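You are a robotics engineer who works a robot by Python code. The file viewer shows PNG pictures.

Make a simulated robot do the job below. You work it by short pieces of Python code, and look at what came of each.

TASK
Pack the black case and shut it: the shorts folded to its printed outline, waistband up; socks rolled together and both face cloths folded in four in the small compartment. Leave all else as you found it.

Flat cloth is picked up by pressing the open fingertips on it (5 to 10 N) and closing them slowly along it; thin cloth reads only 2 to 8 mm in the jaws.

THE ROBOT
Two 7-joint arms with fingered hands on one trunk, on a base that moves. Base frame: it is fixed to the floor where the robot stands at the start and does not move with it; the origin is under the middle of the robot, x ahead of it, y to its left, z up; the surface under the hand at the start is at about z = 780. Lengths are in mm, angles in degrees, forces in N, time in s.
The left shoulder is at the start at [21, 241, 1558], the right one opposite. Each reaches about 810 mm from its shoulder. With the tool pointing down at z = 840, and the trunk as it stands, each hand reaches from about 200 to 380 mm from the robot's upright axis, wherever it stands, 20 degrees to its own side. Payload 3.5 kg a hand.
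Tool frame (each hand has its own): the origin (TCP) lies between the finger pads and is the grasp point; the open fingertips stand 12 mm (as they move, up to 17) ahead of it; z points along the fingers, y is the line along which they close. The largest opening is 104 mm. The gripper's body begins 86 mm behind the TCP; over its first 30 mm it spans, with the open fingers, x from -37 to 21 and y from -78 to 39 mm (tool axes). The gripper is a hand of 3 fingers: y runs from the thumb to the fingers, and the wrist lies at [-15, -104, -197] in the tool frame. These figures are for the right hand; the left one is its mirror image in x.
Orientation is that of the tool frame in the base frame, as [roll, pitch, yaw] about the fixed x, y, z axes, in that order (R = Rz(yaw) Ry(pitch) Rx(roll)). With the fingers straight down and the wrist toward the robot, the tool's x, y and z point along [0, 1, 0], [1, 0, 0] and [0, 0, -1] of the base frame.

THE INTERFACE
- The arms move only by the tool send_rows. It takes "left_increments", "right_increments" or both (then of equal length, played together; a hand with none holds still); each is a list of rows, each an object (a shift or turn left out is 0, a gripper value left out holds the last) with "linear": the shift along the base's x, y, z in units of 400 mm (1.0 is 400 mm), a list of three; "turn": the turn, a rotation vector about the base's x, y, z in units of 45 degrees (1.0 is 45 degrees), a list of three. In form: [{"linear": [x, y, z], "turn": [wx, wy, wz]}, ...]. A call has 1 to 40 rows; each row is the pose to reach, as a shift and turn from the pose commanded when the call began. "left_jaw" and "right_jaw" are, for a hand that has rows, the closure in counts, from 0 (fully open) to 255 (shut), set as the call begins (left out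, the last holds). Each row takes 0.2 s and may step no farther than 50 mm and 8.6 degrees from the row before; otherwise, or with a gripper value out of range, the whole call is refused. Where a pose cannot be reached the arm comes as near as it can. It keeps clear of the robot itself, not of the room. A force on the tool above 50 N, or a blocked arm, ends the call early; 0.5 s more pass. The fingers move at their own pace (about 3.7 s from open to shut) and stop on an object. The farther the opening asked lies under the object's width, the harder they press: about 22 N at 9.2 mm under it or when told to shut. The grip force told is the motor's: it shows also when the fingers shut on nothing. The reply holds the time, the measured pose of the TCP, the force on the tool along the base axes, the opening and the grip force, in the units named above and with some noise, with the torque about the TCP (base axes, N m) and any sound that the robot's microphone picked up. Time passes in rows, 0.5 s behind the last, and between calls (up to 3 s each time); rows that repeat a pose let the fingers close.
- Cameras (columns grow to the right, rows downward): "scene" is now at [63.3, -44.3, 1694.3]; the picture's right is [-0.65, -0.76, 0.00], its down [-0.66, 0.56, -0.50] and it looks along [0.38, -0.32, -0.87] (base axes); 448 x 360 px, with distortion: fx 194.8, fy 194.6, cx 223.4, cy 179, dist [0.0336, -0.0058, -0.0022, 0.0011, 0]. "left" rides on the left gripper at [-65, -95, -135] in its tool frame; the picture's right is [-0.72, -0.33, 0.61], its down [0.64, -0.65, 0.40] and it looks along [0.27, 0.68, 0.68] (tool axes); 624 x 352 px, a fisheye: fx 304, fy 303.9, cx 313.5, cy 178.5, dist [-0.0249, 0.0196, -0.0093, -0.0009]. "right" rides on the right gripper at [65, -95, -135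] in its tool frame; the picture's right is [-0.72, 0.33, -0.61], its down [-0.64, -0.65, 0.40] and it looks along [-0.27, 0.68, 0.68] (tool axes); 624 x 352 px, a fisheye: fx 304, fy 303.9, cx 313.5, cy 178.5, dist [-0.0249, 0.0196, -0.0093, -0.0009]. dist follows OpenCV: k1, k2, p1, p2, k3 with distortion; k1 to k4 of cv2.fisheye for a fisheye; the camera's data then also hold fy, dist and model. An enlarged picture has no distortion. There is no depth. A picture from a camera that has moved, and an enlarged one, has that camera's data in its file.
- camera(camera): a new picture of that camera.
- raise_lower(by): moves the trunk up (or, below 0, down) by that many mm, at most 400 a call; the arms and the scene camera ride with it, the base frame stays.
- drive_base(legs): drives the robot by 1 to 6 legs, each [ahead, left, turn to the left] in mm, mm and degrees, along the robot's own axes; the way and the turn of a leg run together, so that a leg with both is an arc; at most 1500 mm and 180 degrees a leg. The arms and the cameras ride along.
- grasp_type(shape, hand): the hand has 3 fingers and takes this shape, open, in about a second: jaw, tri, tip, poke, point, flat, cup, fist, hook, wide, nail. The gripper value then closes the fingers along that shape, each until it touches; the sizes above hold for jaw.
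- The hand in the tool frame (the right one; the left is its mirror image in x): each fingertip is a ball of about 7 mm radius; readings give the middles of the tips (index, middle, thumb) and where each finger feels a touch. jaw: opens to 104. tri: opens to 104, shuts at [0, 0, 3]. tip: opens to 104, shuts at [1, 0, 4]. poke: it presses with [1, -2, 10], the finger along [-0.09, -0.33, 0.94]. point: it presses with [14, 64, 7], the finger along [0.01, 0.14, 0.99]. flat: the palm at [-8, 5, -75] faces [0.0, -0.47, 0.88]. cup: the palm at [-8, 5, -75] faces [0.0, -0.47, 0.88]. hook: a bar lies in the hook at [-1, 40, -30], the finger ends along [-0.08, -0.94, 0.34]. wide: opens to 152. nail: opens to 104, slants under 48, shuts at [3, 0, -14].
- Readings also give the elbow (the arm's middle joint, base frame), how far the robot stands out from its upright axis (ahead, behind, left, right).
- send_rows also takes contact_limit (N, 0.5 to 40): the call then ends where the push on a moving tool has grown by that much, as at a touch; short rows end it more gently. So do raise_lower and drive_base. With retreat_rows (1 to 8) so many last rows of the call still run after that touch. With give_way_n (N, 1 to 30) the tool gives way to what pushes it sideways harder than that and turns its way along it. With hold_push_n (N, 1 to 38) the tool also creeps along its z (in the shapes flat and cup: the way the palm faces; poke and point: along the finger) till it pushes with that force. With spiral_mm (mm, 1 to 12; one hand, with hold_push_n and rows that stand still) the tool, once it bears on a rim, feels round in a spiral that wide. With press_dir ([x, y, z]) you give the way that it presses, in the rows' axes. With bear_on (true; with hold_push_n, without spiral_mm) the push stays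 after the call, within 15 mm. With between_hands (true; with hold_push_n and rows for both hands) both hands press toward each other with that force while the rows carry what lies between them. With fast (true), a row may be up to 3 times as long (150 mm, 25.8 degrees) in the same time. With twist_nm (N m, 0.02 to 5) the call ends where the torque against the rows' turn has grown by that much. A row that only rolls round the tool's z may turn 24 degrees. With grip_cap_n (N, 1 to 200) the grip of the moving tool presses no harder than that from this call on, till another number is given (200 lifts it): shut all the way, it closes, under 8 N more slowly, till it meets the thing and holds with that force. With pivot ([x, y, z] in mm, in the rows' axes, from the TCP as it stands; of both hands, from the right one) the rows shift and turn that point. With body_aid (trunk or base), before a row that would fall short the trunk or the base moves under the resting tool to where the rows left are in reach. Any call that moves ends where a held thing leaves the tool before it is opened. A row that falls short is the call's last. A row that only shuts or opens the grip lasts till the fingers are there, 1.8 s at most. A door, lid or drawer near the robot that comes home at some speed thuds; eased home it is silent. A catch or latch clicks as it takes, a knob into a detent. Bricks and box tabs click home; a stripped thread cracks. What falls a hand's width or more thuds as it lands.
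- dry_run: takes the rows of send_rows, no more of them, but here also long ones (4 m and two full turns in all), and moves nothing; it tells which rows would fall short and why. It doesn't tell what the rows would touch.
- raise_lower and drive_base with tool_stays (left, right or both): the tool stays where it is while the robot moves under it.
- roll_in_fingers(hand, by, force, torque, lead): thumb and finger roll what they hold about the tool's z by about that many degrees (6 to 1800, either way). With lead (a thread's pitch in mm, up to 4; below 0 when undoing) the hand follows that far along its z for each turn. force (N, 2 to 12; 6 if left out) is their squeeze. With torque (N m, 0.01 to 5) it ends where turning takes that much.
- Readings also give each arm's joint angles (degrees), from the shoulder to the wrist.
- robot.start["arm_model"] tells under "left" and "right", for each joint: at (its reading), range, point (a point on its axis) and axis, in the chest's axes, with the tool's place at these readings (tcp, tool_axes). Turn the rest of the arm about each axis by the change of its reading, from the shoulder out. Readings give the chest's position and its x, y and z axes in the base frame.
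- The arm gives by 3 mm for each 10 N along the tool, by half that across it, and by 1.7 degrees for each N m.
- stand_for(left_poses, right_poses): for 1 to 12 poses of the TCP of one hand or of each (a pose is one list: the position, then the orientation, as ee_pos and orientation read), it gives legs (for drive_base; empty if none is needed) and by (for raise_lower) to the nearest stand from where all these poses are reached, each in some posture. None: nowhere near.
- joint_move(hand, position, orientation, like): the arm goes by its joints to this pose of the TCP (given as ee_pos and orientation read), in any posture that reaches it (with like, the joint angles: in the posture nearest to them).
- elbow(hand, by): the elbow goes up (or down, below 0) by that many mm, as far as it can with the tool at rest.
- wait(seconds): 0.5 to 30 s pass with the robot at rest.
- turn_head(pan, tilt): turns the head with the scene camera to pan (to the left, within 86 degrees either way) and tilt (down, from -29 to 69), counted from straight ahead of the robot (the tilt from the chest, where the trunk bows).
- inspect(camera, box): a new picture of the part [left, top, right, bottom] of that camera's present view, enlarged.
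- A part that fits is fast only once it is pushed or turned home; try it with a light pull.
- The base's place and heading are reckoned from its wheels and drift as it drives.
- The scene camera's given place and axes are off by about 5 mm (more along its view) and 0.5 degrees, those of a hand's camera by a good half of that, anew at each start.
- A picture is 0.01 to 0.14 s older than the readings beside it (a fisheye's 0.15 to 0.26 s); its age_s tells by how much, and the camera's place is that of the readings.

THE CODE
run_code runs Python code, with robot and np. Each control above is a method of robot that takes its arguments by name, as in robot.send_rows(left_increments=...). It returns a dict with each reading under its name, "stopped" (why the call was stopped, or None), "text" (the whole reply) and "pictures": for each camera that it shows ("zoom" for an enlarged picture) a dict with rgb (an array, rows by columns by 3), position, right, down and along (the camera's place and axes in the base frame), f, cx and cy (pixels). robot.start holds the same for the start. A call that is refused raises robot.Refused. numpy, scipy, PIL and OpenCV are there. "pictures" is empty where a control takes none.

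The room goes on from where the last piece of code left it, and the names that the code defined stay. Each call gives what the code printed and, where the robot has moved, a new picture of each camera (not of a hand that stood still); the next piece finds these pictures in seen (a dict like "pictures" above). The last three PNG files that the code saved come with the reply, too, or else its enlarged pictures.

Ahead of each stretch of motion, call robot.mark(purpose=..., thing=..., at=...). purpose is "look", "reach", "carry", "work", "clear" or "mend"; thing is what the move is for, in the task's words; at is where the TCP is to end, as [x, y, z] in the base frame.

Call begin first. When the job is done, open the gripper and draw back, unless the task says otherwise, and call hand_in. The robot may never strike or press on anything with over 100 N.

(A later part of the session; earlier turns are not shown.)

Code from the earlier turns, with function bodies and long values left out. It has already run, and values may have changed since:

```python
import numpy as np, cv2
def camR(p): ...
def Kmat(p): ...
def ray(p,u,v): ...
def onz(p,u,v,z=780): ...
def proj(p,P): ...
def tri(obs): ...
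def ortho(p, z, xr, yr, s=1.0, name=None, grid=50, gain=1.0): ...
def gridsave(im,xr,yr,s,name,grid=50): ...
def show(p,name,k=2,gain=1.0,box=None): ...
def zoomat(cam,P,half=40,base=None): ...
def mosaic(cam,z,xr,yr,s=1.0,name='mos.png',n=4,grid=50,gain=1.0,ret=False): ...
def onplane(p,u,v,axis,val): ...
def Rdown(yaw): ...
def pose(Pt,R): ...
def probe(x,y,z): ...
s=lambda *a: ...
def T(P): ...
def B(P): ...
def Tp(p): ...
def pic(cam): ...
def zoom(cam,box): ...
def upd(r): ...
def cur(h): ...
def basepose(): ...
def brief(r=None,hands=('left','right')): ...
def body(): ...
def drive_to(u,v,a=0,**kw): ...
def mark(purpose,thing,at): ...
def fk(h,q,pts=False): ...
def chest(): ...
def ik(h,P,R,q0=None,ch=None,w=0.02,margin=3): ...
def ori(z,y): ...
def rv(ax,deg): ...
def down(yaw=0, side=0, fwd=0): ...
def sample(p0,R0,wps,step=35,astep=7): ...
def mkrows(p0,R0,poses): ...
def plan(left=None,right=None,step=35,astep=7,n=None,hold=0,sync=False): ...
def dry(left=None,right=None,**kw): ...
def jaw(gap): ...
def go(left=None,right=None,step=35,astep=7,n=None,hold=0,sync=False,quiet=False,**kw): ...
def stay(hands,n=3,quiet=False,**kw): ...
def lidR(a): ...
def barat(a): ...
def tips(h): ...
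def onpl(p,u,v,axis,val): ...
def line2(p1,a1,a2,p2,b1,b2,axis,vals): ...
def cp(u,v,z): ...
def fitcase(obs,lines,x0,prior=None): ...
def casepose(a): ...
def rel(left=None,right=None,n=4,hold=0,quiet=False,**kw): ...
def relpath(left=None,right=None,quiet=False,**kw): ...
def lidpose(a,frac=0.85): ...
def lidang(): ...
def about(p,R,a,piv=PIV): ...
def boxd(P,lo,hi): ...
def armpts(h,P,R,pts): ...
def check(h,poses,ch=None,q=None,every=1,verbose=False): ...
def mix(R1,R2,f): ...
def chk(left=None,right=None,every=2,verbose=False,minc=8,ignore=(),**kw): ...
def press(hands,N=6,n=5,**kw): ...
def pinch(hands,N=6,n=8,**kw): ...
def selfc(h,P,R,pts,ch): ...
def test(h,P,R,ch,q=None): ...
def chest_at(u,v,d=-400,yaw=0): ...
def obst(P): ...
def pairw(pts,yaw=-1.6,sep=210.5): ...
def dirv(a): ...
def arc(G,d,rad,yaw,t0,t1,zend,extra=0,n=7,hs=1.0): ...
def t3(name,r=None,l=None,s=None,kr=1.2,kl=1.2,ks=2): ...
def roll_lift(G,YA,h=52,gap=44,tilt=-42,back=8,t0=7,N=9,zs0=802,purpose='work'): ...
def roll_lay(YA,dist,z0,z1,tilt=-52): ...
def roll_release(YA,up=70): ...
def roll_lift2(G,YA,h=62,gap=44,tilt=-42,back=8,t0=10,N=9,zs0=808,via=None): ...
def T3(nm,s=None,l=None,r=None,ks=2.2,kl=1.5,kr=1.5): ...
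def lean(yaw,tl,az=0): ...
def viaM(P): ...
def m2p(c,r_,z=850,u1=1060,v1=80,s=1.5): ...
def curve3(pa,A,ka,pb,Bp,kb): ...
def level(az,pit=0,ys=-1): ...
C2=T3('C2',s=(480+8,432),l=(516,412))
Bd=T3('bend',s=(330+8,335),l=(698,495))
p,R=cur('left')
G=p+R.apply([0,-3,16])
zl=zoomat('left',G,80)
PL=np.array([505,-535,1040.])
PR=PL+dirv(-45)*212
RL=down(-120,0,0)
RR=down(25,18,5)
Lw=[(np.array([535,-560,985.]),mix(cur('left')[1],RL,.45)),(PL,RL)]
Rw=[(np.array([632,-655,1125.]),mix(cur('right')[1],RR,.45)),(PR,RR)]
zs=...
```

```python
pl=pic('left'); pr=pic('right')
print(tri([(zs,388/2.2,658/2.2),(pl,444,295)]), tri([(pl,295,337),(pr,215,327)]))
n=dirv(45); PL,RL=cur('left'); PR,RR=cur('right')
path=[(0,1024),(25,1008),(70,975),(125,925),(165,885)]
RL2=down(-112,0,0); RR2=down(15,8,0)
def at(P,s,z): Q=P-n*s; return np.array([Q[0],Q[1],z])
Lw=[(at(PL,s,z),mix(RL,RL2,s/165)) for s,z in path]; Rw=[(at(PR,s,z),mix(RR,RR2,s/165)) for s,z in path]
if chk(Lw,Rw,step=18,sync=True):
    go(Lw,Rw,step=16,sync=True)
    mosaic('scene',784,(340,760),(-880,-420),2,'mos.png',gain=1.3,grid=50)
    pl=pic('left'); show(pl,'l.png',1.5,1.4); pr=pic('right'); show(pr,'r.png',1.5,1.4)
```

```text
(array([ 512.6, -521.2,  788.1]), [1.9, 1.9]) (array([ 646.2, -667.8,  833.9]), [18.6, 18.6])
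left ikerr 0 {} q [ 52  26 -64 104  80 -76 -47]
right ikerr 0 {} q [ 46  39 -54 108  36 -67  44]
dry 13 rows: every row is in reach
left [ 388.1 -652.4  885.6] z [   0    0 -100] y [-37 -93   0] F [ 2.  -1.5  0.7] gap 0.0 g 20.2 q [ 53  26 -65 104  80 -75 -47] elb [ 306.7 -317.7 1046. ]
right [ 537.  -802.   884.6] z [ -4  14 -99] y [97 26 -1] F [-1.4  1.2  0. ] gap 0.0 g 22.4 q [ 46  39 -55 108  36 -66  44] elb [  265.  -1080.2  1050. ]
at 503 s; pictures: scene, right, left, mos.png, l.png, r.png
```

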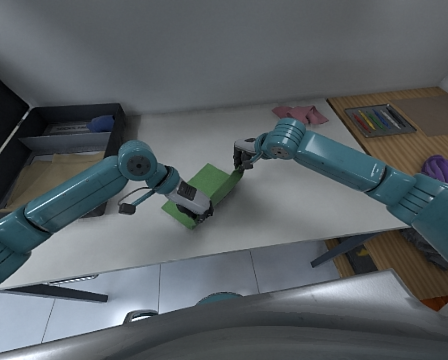

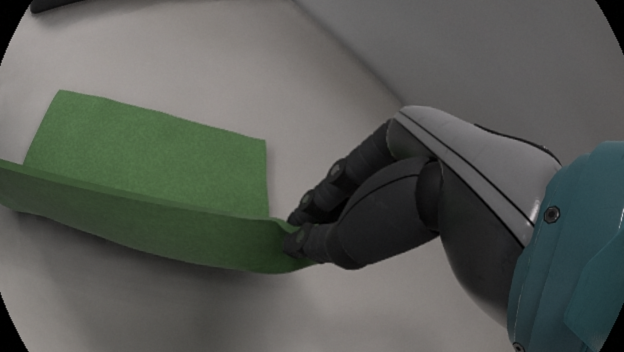

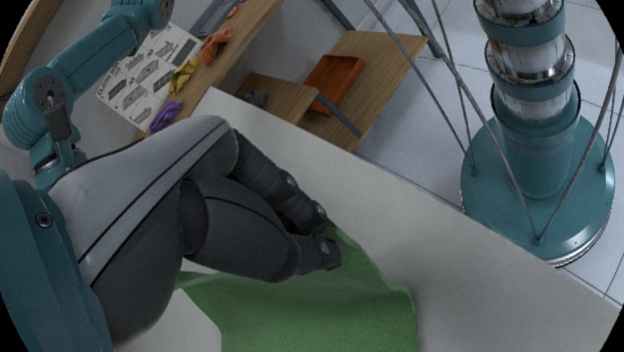

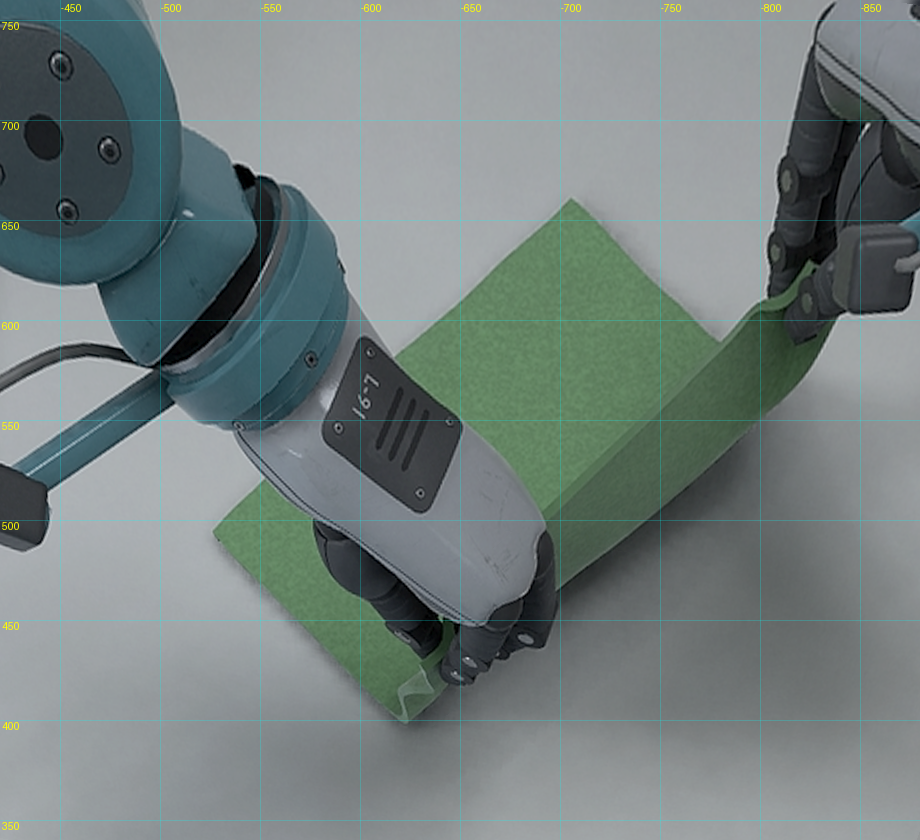

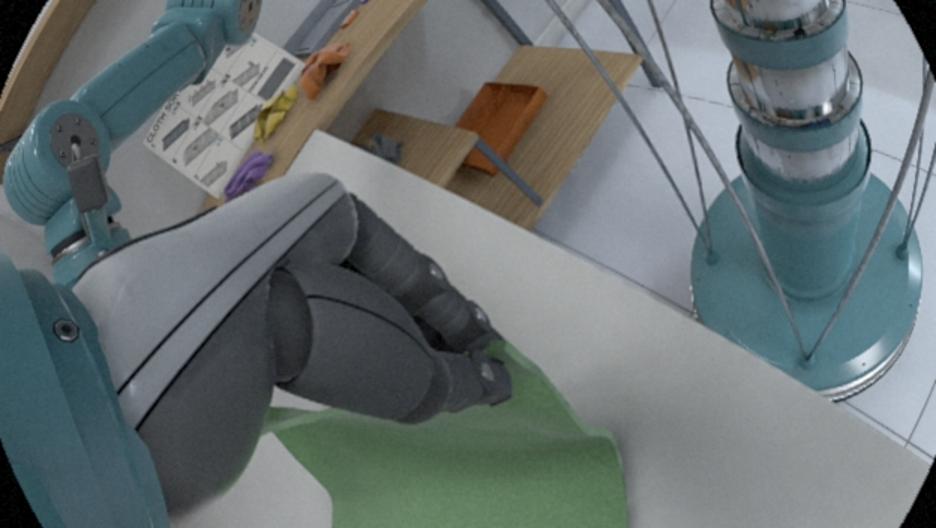

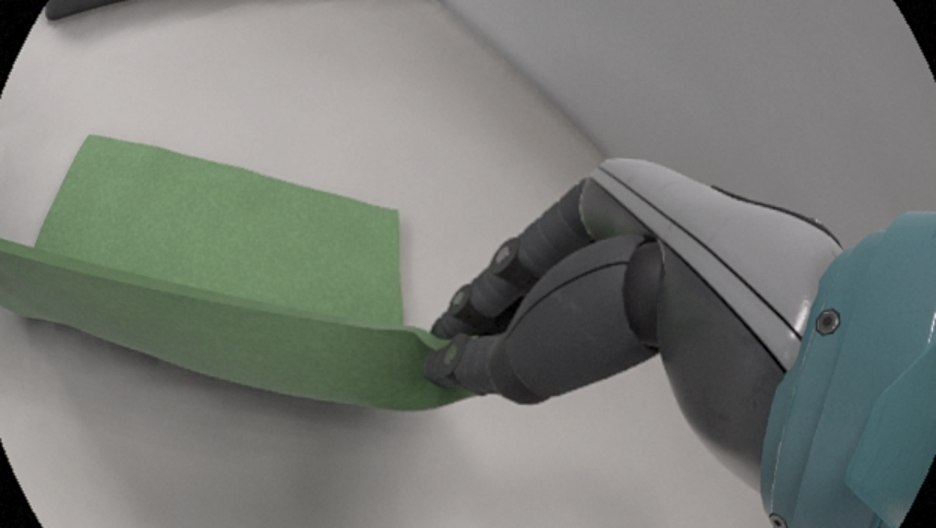

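```python
ps=pic('scene')
def m2t(c,r_,u1,v1,s,z): return np.array([u1-r_/s,v1-c/s,z])
a=proj(ps,m2t(213,533,760,-420,2,784))[0]; b=proj(ps,m2t(571,198,760,-420,2,784))[0]
BL,e1=tri([(ps,*a),(pr,90/1.5,135/1.5)]); BR,e2=tri([(ps,*b),(pr,398/1.5,210/1.5)]); print(BL,e1,BR,e2,onz(pr,90/1.5,135/1.5,786),onz(pr,398/1.5,210/1.5,786))
e=(BR-BL)*[1,1,0]; Lside=np.linalg.norm(e); e/=Lside; n=np.array([-e[1],e[0],0]); print(Lside,e*100,n*100)
TL=BL+e*15-n*19; TR=BR-e*16-n*19
PL,RL=cur('left'); PR,RR=cur('right'); RL3=down(-110,0,10); RR3=down(10,0,-3)
def at2(T_,s,z): Q=T_-n*s; return np.array([Q[0],Q[1],z])
path=[(100,886,.2),(58,876,.5),(24,846,.8),(5,818,1)]
Lw=[(at2(TL,s,z),mix(RL,RL3,f)) for s,z,f in path]; Rw=[(at2(TR,s,z),mix(RR,RR3,f)) for s,z,f in path]
if chk(Lw,Rw,step=18,sync=True):
    go(Lw,Rw,step=15,sync=True)
    mosaic('scene',790,(340,760),(-880,-420),2,'mos.png',gain=1.3,grid=50)
    zl=zoomat('left',TL,90); show(zl,'zl.png',1.3,1.4); zr=zoomat('right',TR+[-30,30,0],110); show(zr,'zr.png',1.3,1.4)
```

```text
[ 500.2 -523.3  770.9] [0.5, 0.5] [ 676.1 -706.3  766.6] [0.3, 0.3] [ 495.9 -539.1  786. ] [ 658.5 -712.1  786. ]
253.796829375161 [ 69.3 -72.1  -0. ] [72.1 69.3  0. ]
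left ikerr 0 {} q [ 52  27 -55  66  98 -79 -89]
right ikerr 0 {} q [ 59   6 -63  57  27 -59  40]
dry 10 rows: every row is in reach
left [ 493.5 -551.6  817.7] z [ -6 -17 -98] y [-34 -92  18] F [ 5.2 -5.2  0.5] gap 0.0 g 19.9 q [ 52  26 -55  65  98 -79 -89] elb [ 304.1 -315.2 1045. ]
right [ 647.  -709.   817.8] z [  -5    0 -100] y [98 18 -5] F [-5.1  4.9  0.2] gap 0.0 g 22.7 q [ 59   6 -62  57  27 -58  40] elb [ 341.  -915.7 1057. ]
at 506 s; pictures: scene, right, left, mos.png, zl.png, zr.png
```

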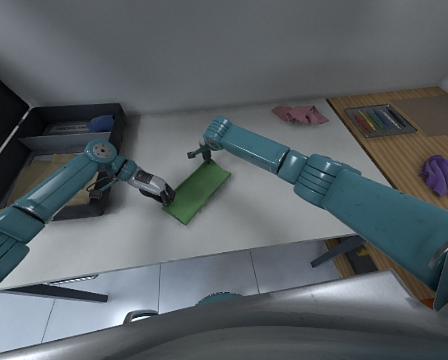

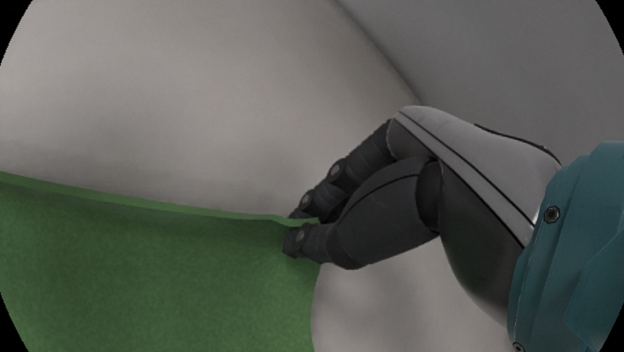

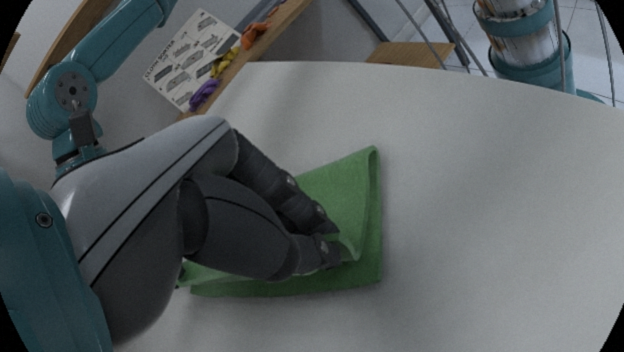

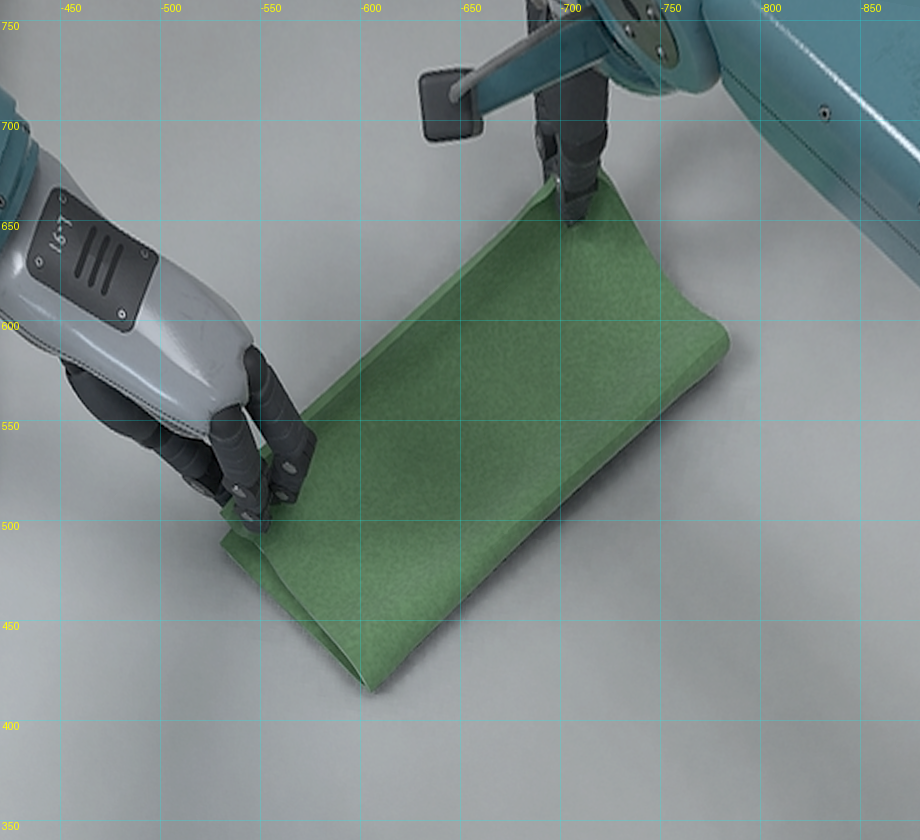

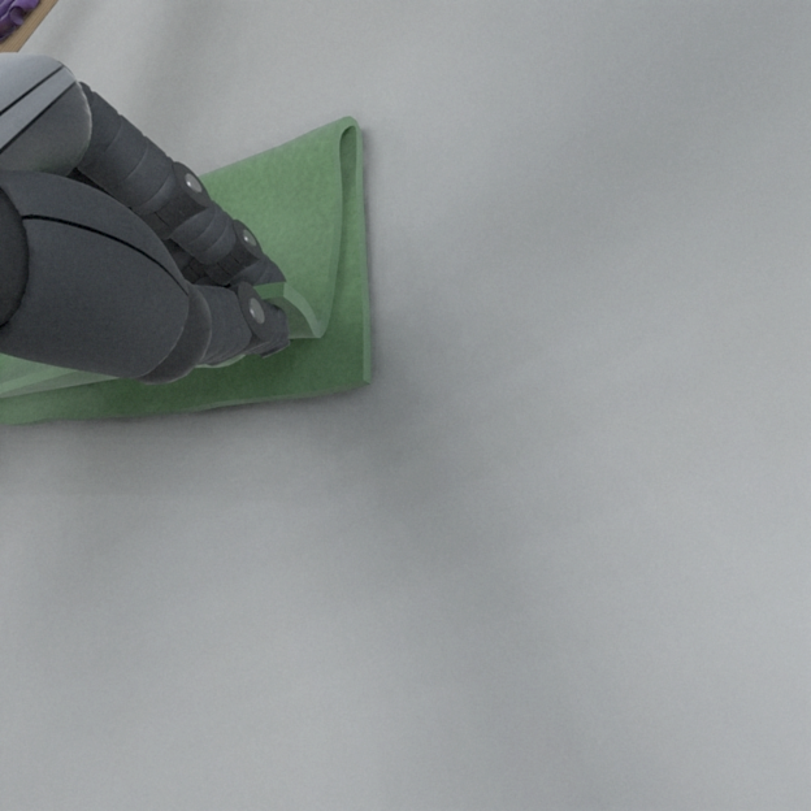

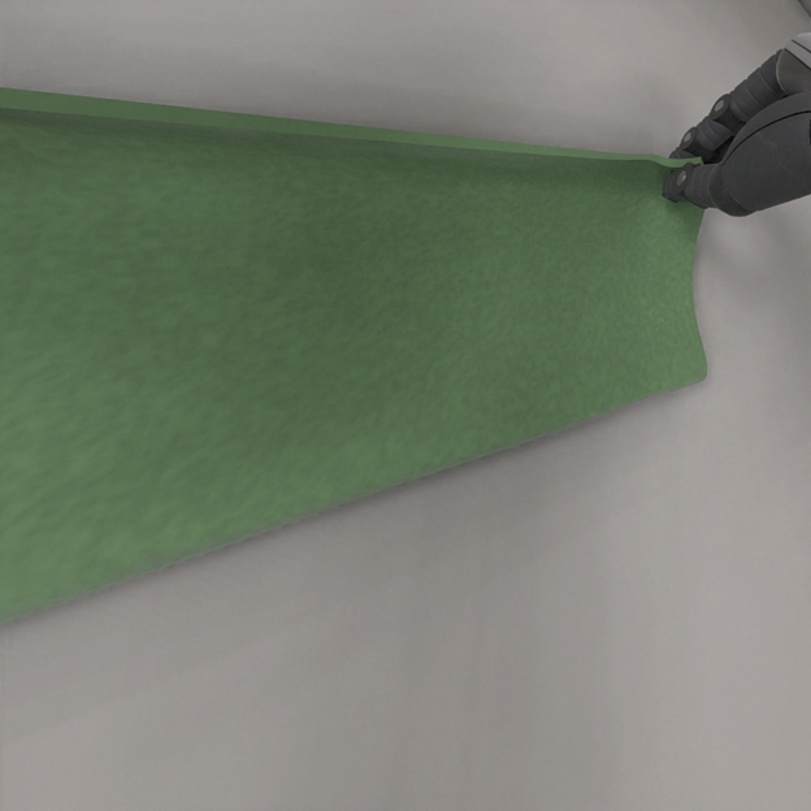

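```python
pl=pic('left'); zs=zoomat('scene',[470,-570,795],24); show(zs,'zs.png',2.2,1.4)
print('BL',onz(zl,370/1.3,382/1.3,785),'fold',onz(zl,352/1.3,118/1.3,790),'BR',onz(pl,192,294,785))
print('foldR',onz(zr,706/1.3,376/1.3,790))
zl=zoomat('left',[470,-570,795],60); show(zl,'zl.png',1.5,1.4)
zl2=zoomat('left',[640,-690,795],40); show(zl2,'zl2.png',1.2,1.4)
```

```text
BL [ 493.9 -523.3  785. ] fold [ 421.  -597.7  790. ] BR [ 659.8 -705.3  785. ]
foldR [ 592.3 -791.2  790. ]
at 506 s; pictures: zs.png, zl.png, zl2.png
```

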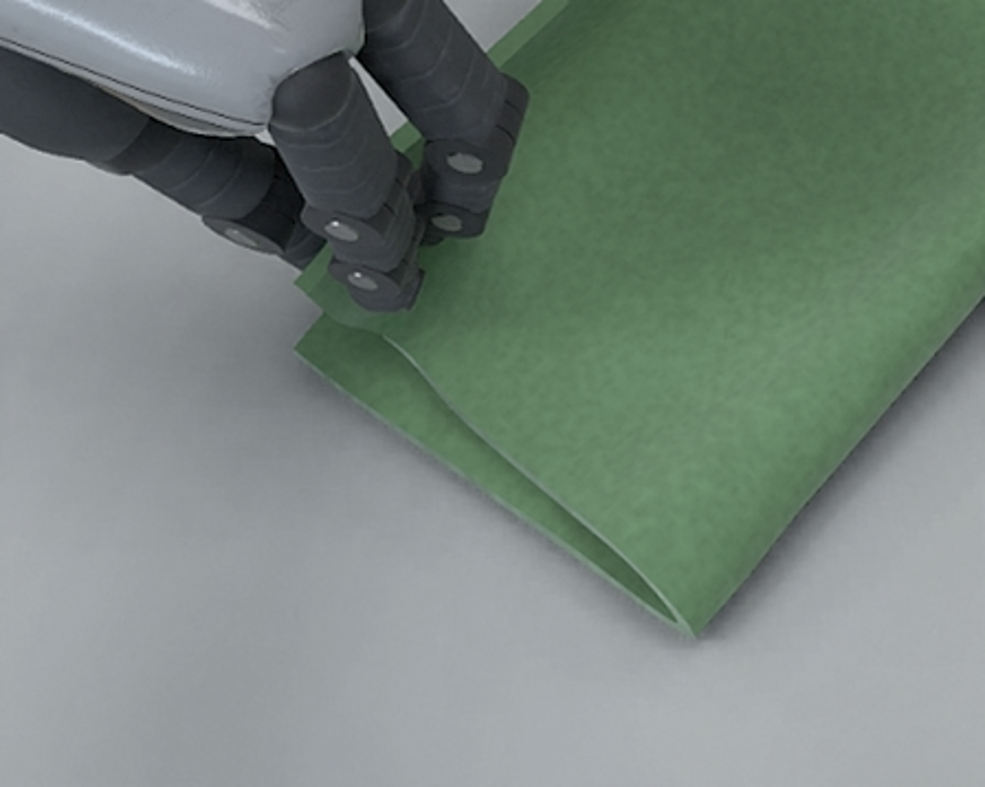

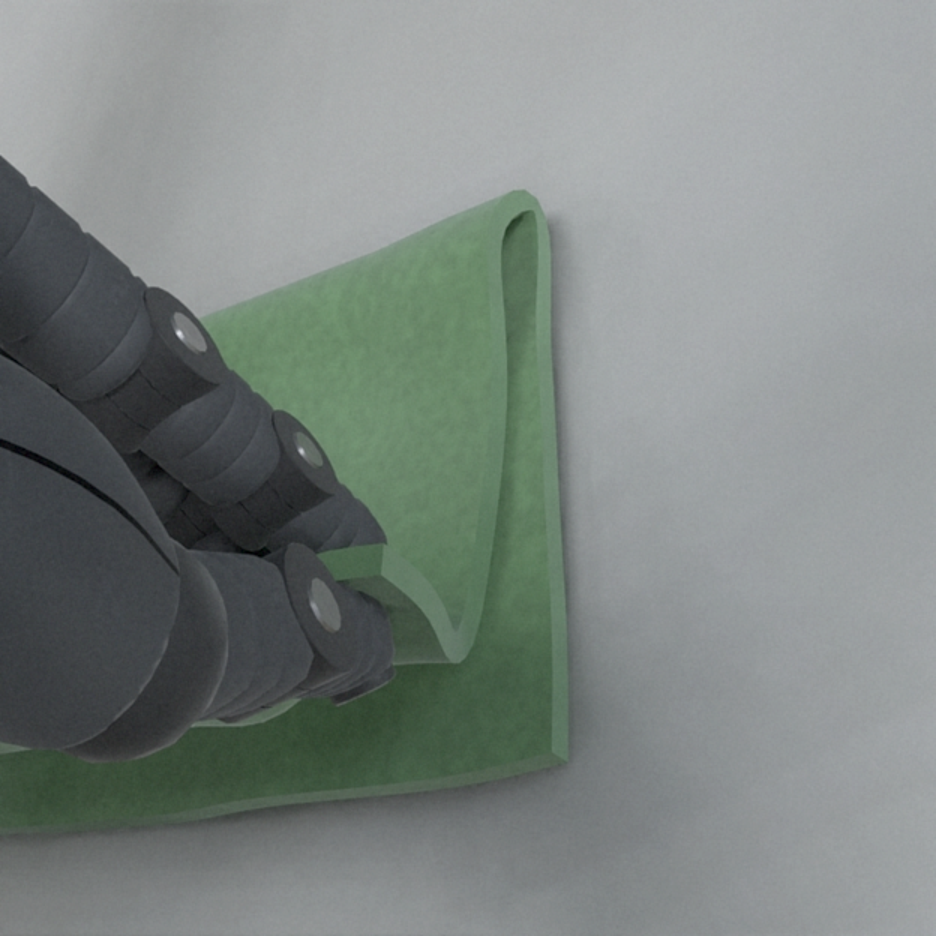

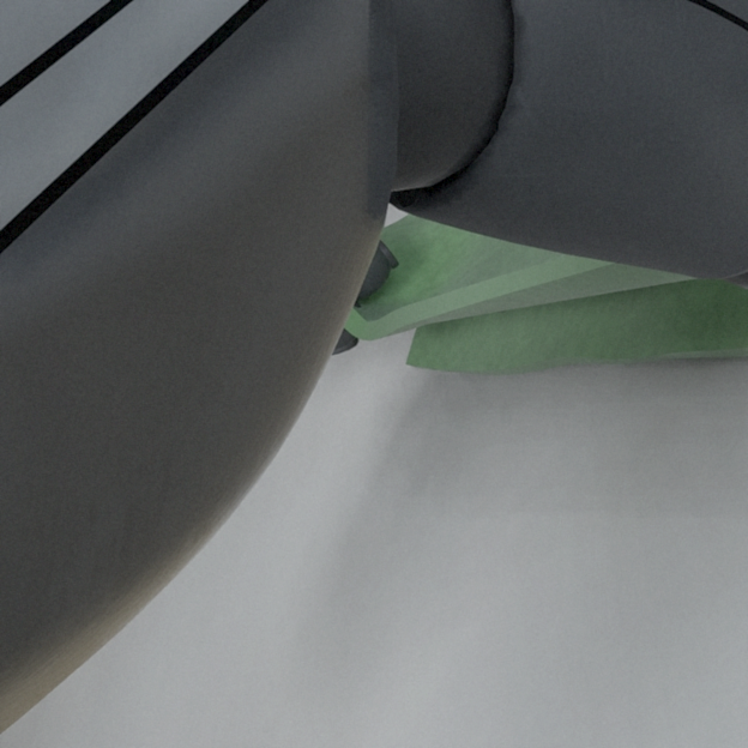

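```python
BL=np.array([494,-523,785.]); BR=np.array([660,-705,785.]); e=(BR-BL)/np.linalg.norm(BR-BL); n=np.array([-e[1],e[0],0])
PL,RL=cur('left'); PR,RR=cur('right')
QL=PL-n*5-e*4; QR=PR-n*6-e*9; QL[2]=QR[2]=803
go([(QL,RL)],[(QR,RR)],step=6,hold=1)
mark('clear','green face cloth',QL+[10,40,70])
stay(['left','right'],3,left_jaw=jaw(20),right_jaw=jaw(20),quiet=True)
oL=dirv(80); oR=dirv(5)
Lw=[(QL+oL*14+[0,0,12],RL),(QL+oL*28+[0,0,45],RL),(np.array([510,-530,900.]),down(-85))]
Rw=[(QR+oR*14+[0,0,12],RR),(QR+oR*24+[0,0,45],RR),(np.array([660,-760,900.]),down(20))]
if chk(Lw,Rw,step=18,sync=True): go(Lw,Rw,step=16,sync=True,left_jaw=jaw(36),right_jaw=jaw(36))
mosaic('scene',790,(380,720),(-840,-480),2.6,'mos.png',gain=1.3,grid=50)
pl=pic('left'); show(pl,'l.png',1.5,1.4); pr=pic('right'); show(pr,'r.png',1.5,1.4)
```

```text
left [ 487.4 -552.2  803.4] z [ -6 -17 -98] y [-34 -92  18] F [ 3.  -2.3  1.3] gap 0.0 g 20.2 q [ 50  26 -55  65  97 -78 -90] elb [ 299.2 -316.3 1039. ]
right [ 637.7 -707.1  804.5] z [  -5   -1 -100] y [98 17 -5] F [-1.4  3.3  2.2] gap 0.0 g 21.9 q [ 57   6 -63  58  25 -58  42] elb [ 335.1 -917.  1049. ]
left ikerr 0 {} q [ 54  38 -53  92  84 -72 -46]
right ikerr 0 {} q [ 63  18 -58  72  39 -63  25]
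dry 8 rows: every row is in reach
left [ 509.9 -530.1  900.5] z [   0   -1 -100] y [   9 -100    1] F [-0.1  1.1  0.2] gap 36.6 g 0.1 q [ 54  38 -52  92  84 -71 -46] elb [ 289.7 -260.1 1073. ]
right [ 660.5 -762.2  899.4] z [   0   -1 -100] y [94 34 -1] F [-0.2  0.2 -0.6] gap 36.3 g 0.0 q [ 62  18 -57  72  38 -64  25] elb [ 345.9 -979.1 1079. ]
at 511 s; pictures: scene, right, left, mos.png, l.png, r.png
```

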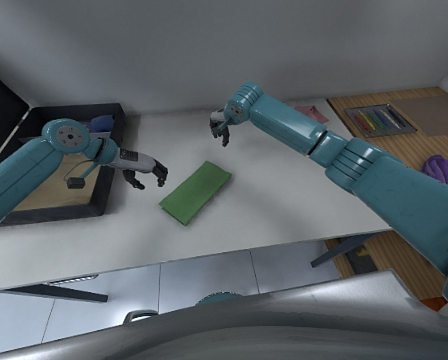

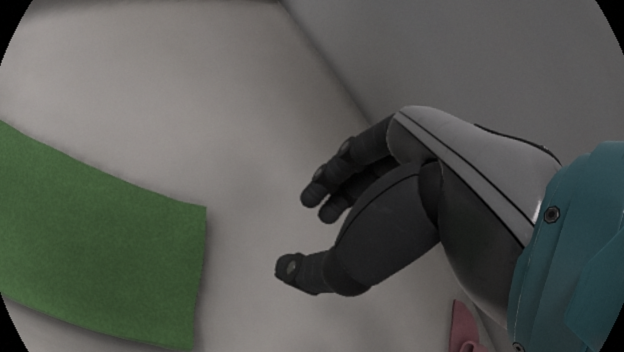

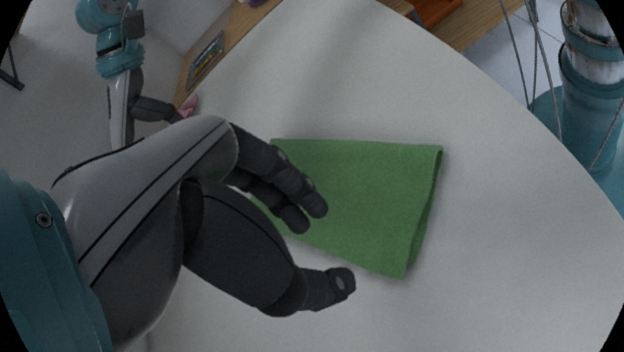

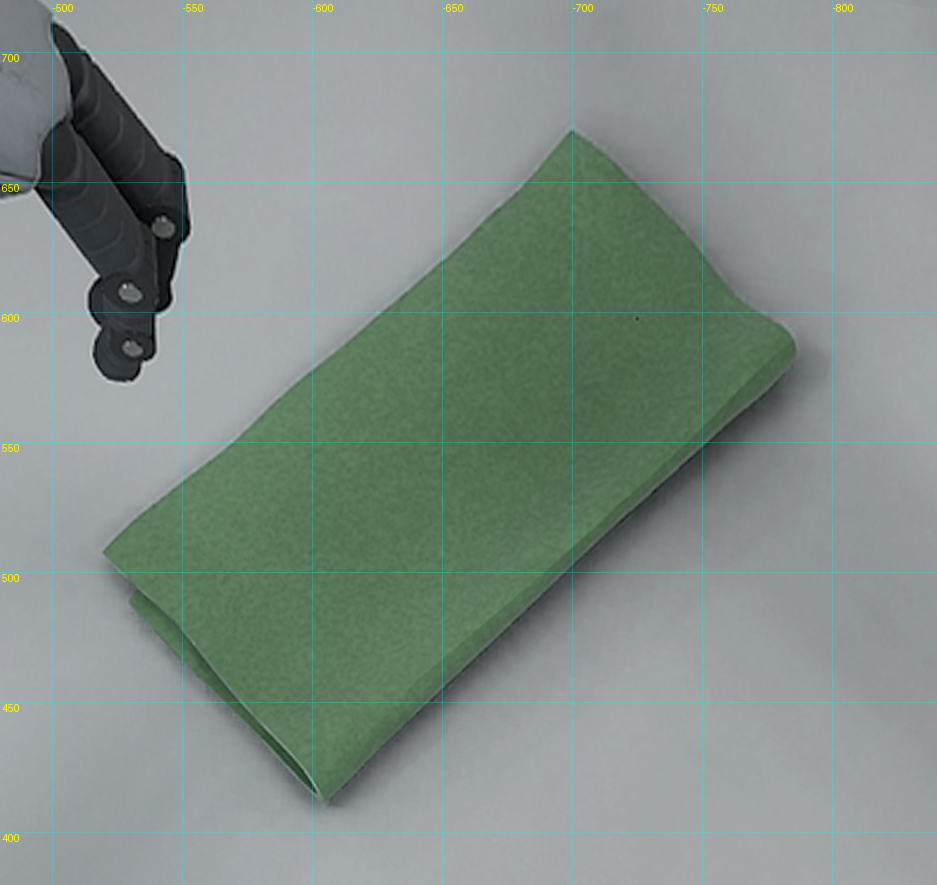

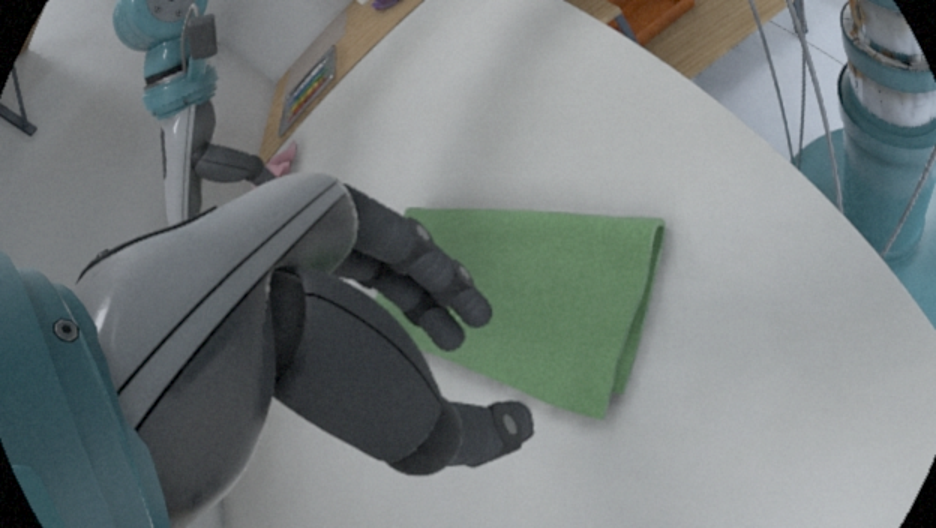

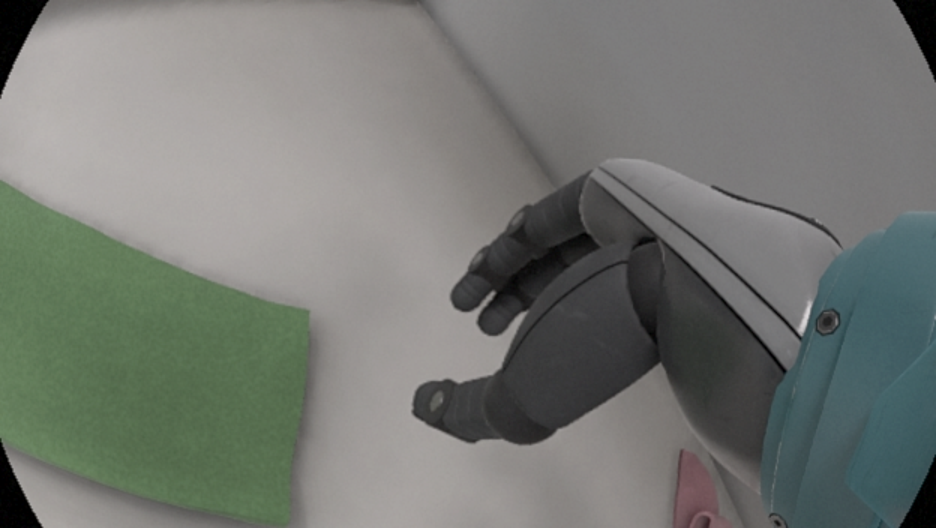

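```python
G=np.array([544,-652,800.]); Rg=down(-47)
mark('reach','green face cloth',G)
Lw=[(G+[0,0,45],Rg),(G+[0,0,6],Rg)]; Rw=[(np.array([600,-900,930.]),down(35))]
if chk(Lw,Rw,step=25):
    go(Lw,Rw,step=22,left_jaw=jaw(40),quiet=True)
    rel([0,0,-6],None,n=3,hold=4,hold_push_n=7)
    mark('carry','green face cloth',[870,-150,830])
    pinch('left',7,8)
    go([(G+[0,0,135],Rg)],None,step=16,hold=1)
    zs=zoomat('scene',G+[0,0,80],40); show(zs,'zs.png',2.2,1.4)
    zr=zoomat('right',G+[0,0,70],90); show(zr,'zr.png',1.5,1.4)
    pl=pic('left'); show(pl,'l.png',1.5,1.4)
```

```text
left ikerr 0 {} q [ 45  17 -57  83  38 -56   3]
right ikerr 0 {} q [ 56  45 -50  91  63 -62  -1]
dry 8 rows: every row is in reach
left [ 544.1 -652.2  797.5] z [   1    0 -100] y [ 68 -73   1] F [-1.4  2.5  7.9] gap 36.9 g 0.0 q [ 46  18 -61  82  39 -53   5] elb [ 292.8 -360.8 1013. ]
left [ 544.7 -652.8  798.4] z [   1    0 -100] y [ 68 -73   1] F [ 0.7 -0.1  7.6] gap 0.0 g 19.9 q [ 46  18 -60  82  40 -53   5] elb [ 294.  -361.6 1014. ]
left [ 543.1 -650.9  931.4] z [  -1    0 -100] y [ 68 -73  -1] F [0.1 0.3 0. ] gap 0.0 g 19.9 q [ 56  20 -55  97  46 -73  11] elb [ 325.4 -346.4 1054. ]
at 522 s; pictures: scene, right, left, zs.png, zr.png, l.png
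```

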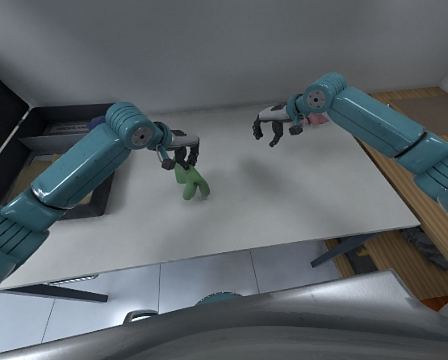

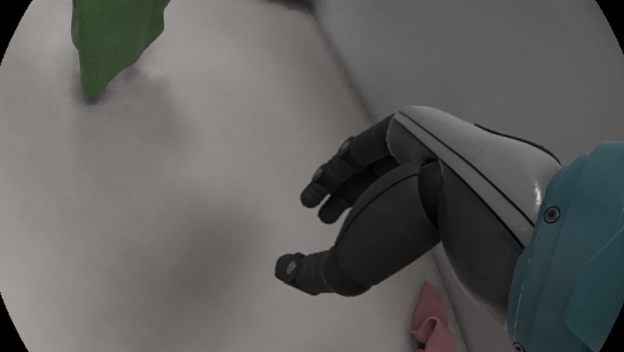

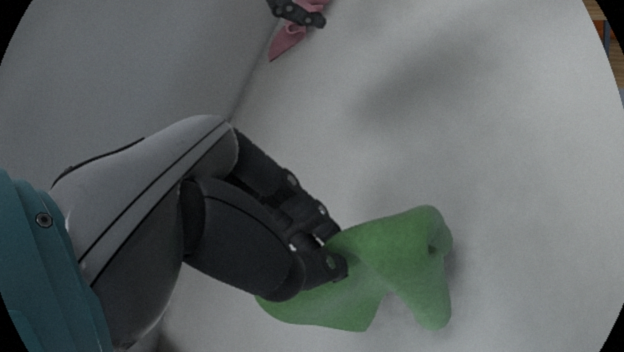

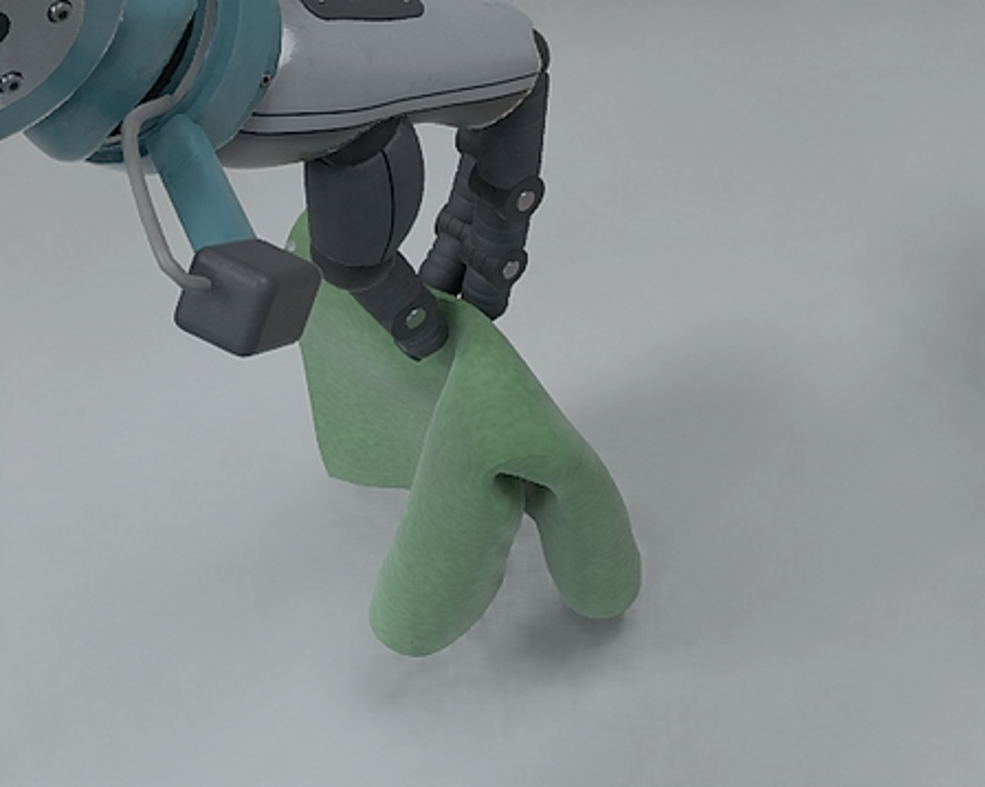

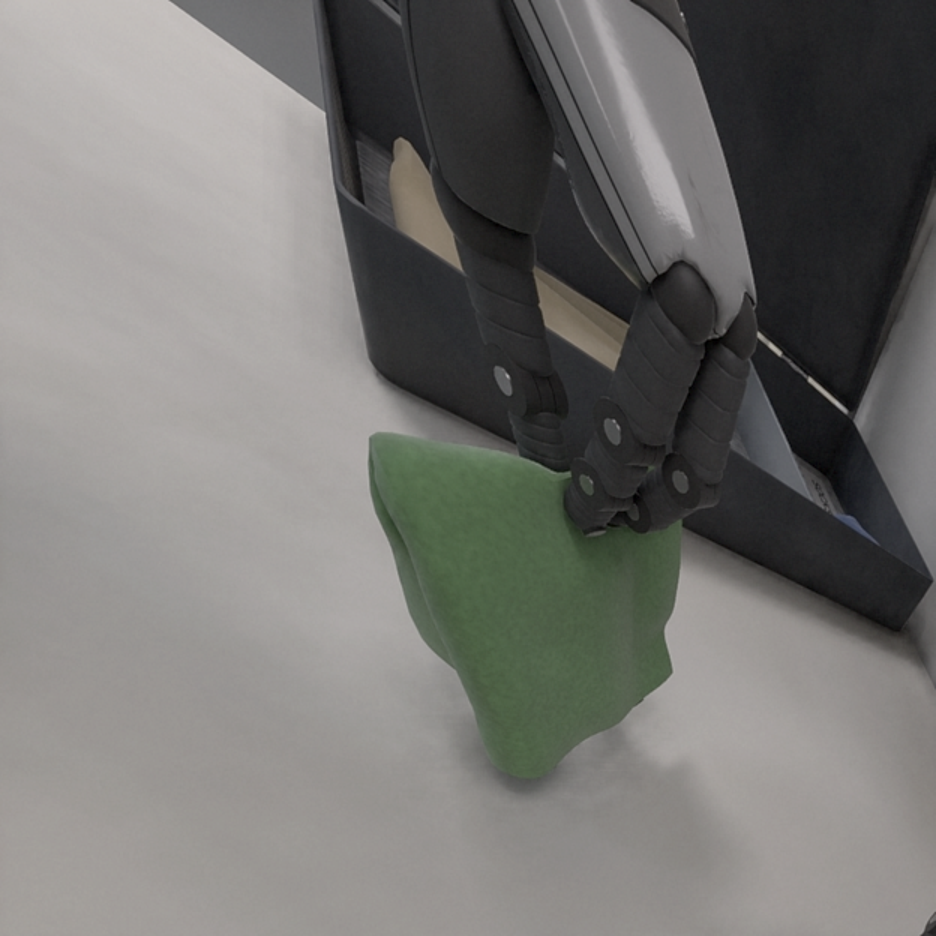

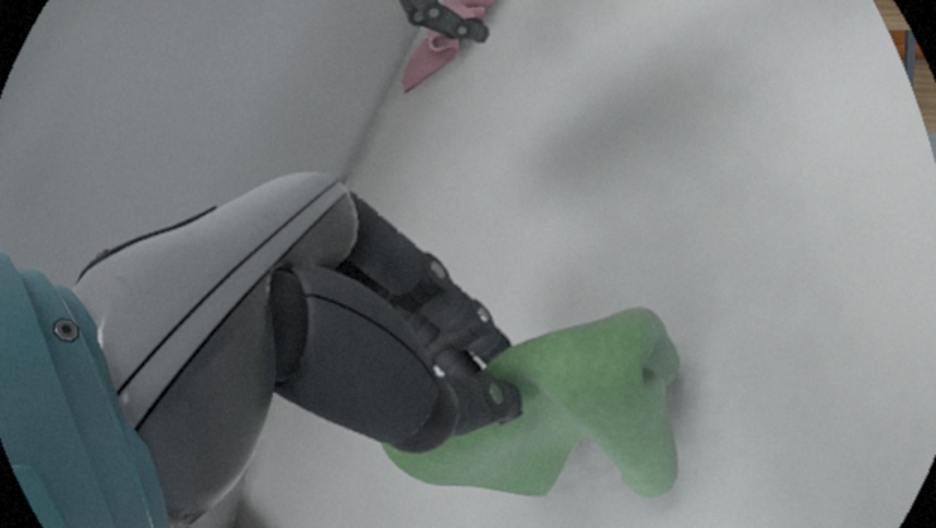

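```python
p,R=cur('left'); d=dirv(133)
mark('work','green face cloth',[p[0]+d[0]*175,p[1]+d[1]*175,808])
def pt(s,z): Q=p+d*s; return np.array([Q[0],Q[1],z])
Lw=[(pt(25,917),down(-47,0,4)),(pt(70,888),down(-47,0,12)),(pt(125,845),down(-47,0,22)),(pt(175,810),down(-47,0,28))]
if chk(Lw,None,step=16):
    go(Lw,None,step=14)
    mosaic('scene',795,(360,640),(-740,-440),3,'mos.png',gain=1.3,grid=50)
    zl=zoomat('left',pt(115,795),110); show(zl,'zl.png',1.5,1.4)
    print(proj(pic('right'),pt(115,795)))
```

```text
left ikerr 0 {'table': (38, 'thumb', 13)} q [  9  54 -47 113  31  -8   7]
dry 14 rows: every row is in reach
left [ 423.1 -522.3  809.9] z [ 32 -34 -88] y [ 61 -64  47] F [0.3 1.1 1.3] gap 0.0 g 20.5 q [  9  54 -47 113  30  -8   8] elb [ 120.7 -196.4 1037. ]
[[52.1 22.8]]
at 526 s; pictures: scene, left, mos.png, zl.png
```

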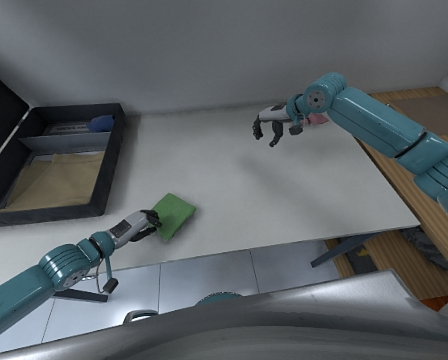

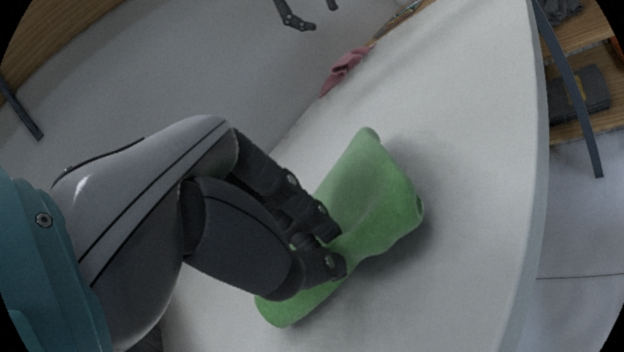

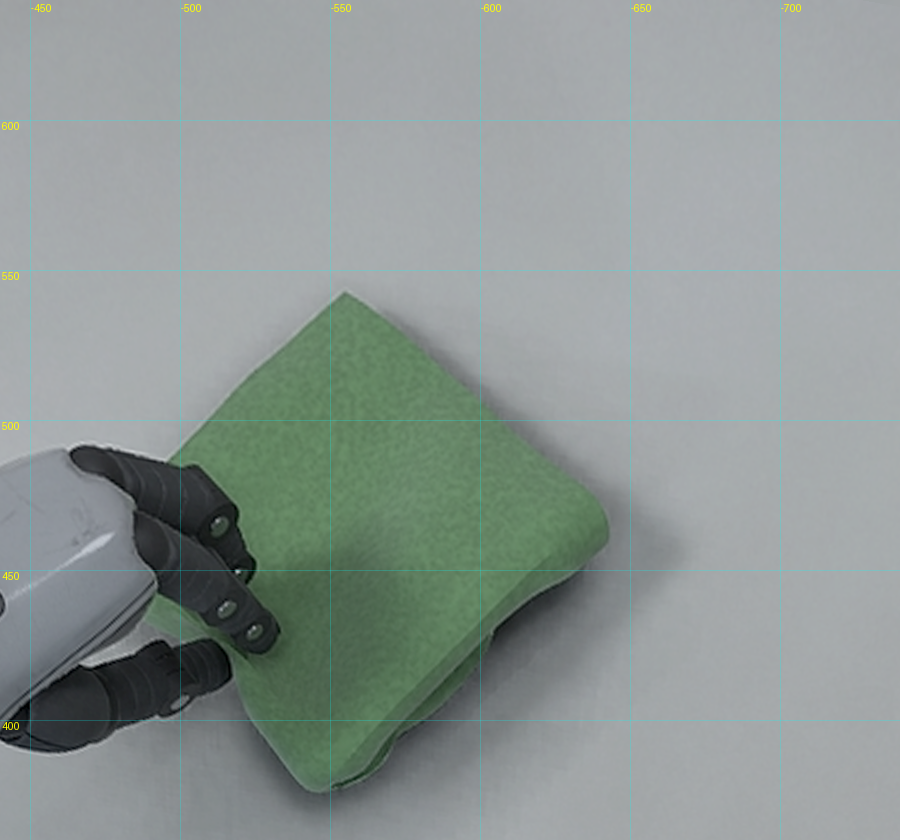

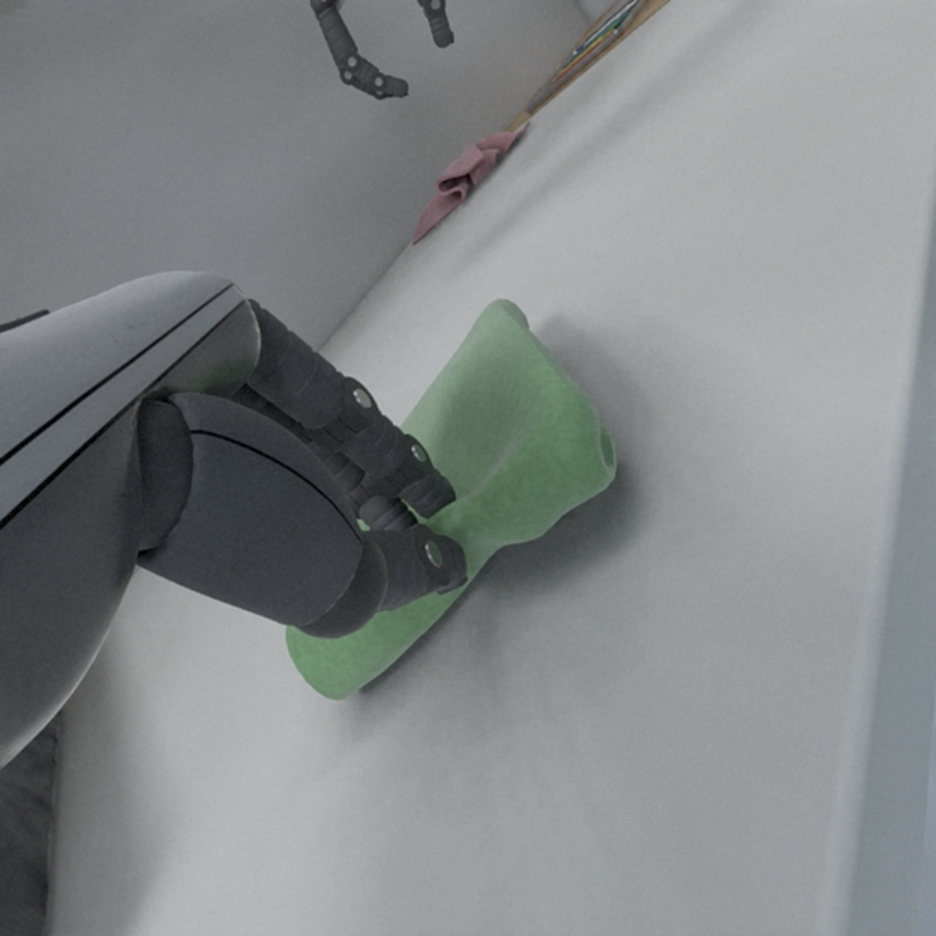

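```python
p,R=cur('left'); d=dirv(133)
mark('clear','green face cloth',[462,-560,870])
rel([0,0,2],None,n=2,hold=2,left_jaw=jaw(22),quiet=True)
p,R=cur('left')
Lw=[(p+d*16+[0,0,14],R),(p+d*12+[0,0,50],down(-47,0,15)),(np.array([455,-555,868.]),down(-47))]
if chk(Lw,None,step=16): go(Lw,None,step=15,left_jaw=jaw(46))
mosaic('scene',797,(340,600),(-700,-440),3.2,'mos.png',gain=1.3,grid=50)
zl=zoomat('left',[455,-555,795],90); show(zl,'zl.png',1.5,1.4)
zr=zoom('right',[20,0,110,90]); show(zr,'zr.png',1.4,1.5)
```

```text
left ikerr 0 {'table': (50, 'thumb', 0)} q [ 37  41 -52 118  43 -65  12]
dry 8 rows: every row is in reach
left [ 454.7 -555.5  868. ] z [   0    0 -100] y [ 68 -73   0] F [-0.1  0.7 -0.1] gap 45.6 g 0.1 q [ 36  41 -52 118  42 -65  12] elb [ 229.2 -245.9 1030. ]
at 529 s; pictures: scene, left, mos.png, zl.png, zr.png
```

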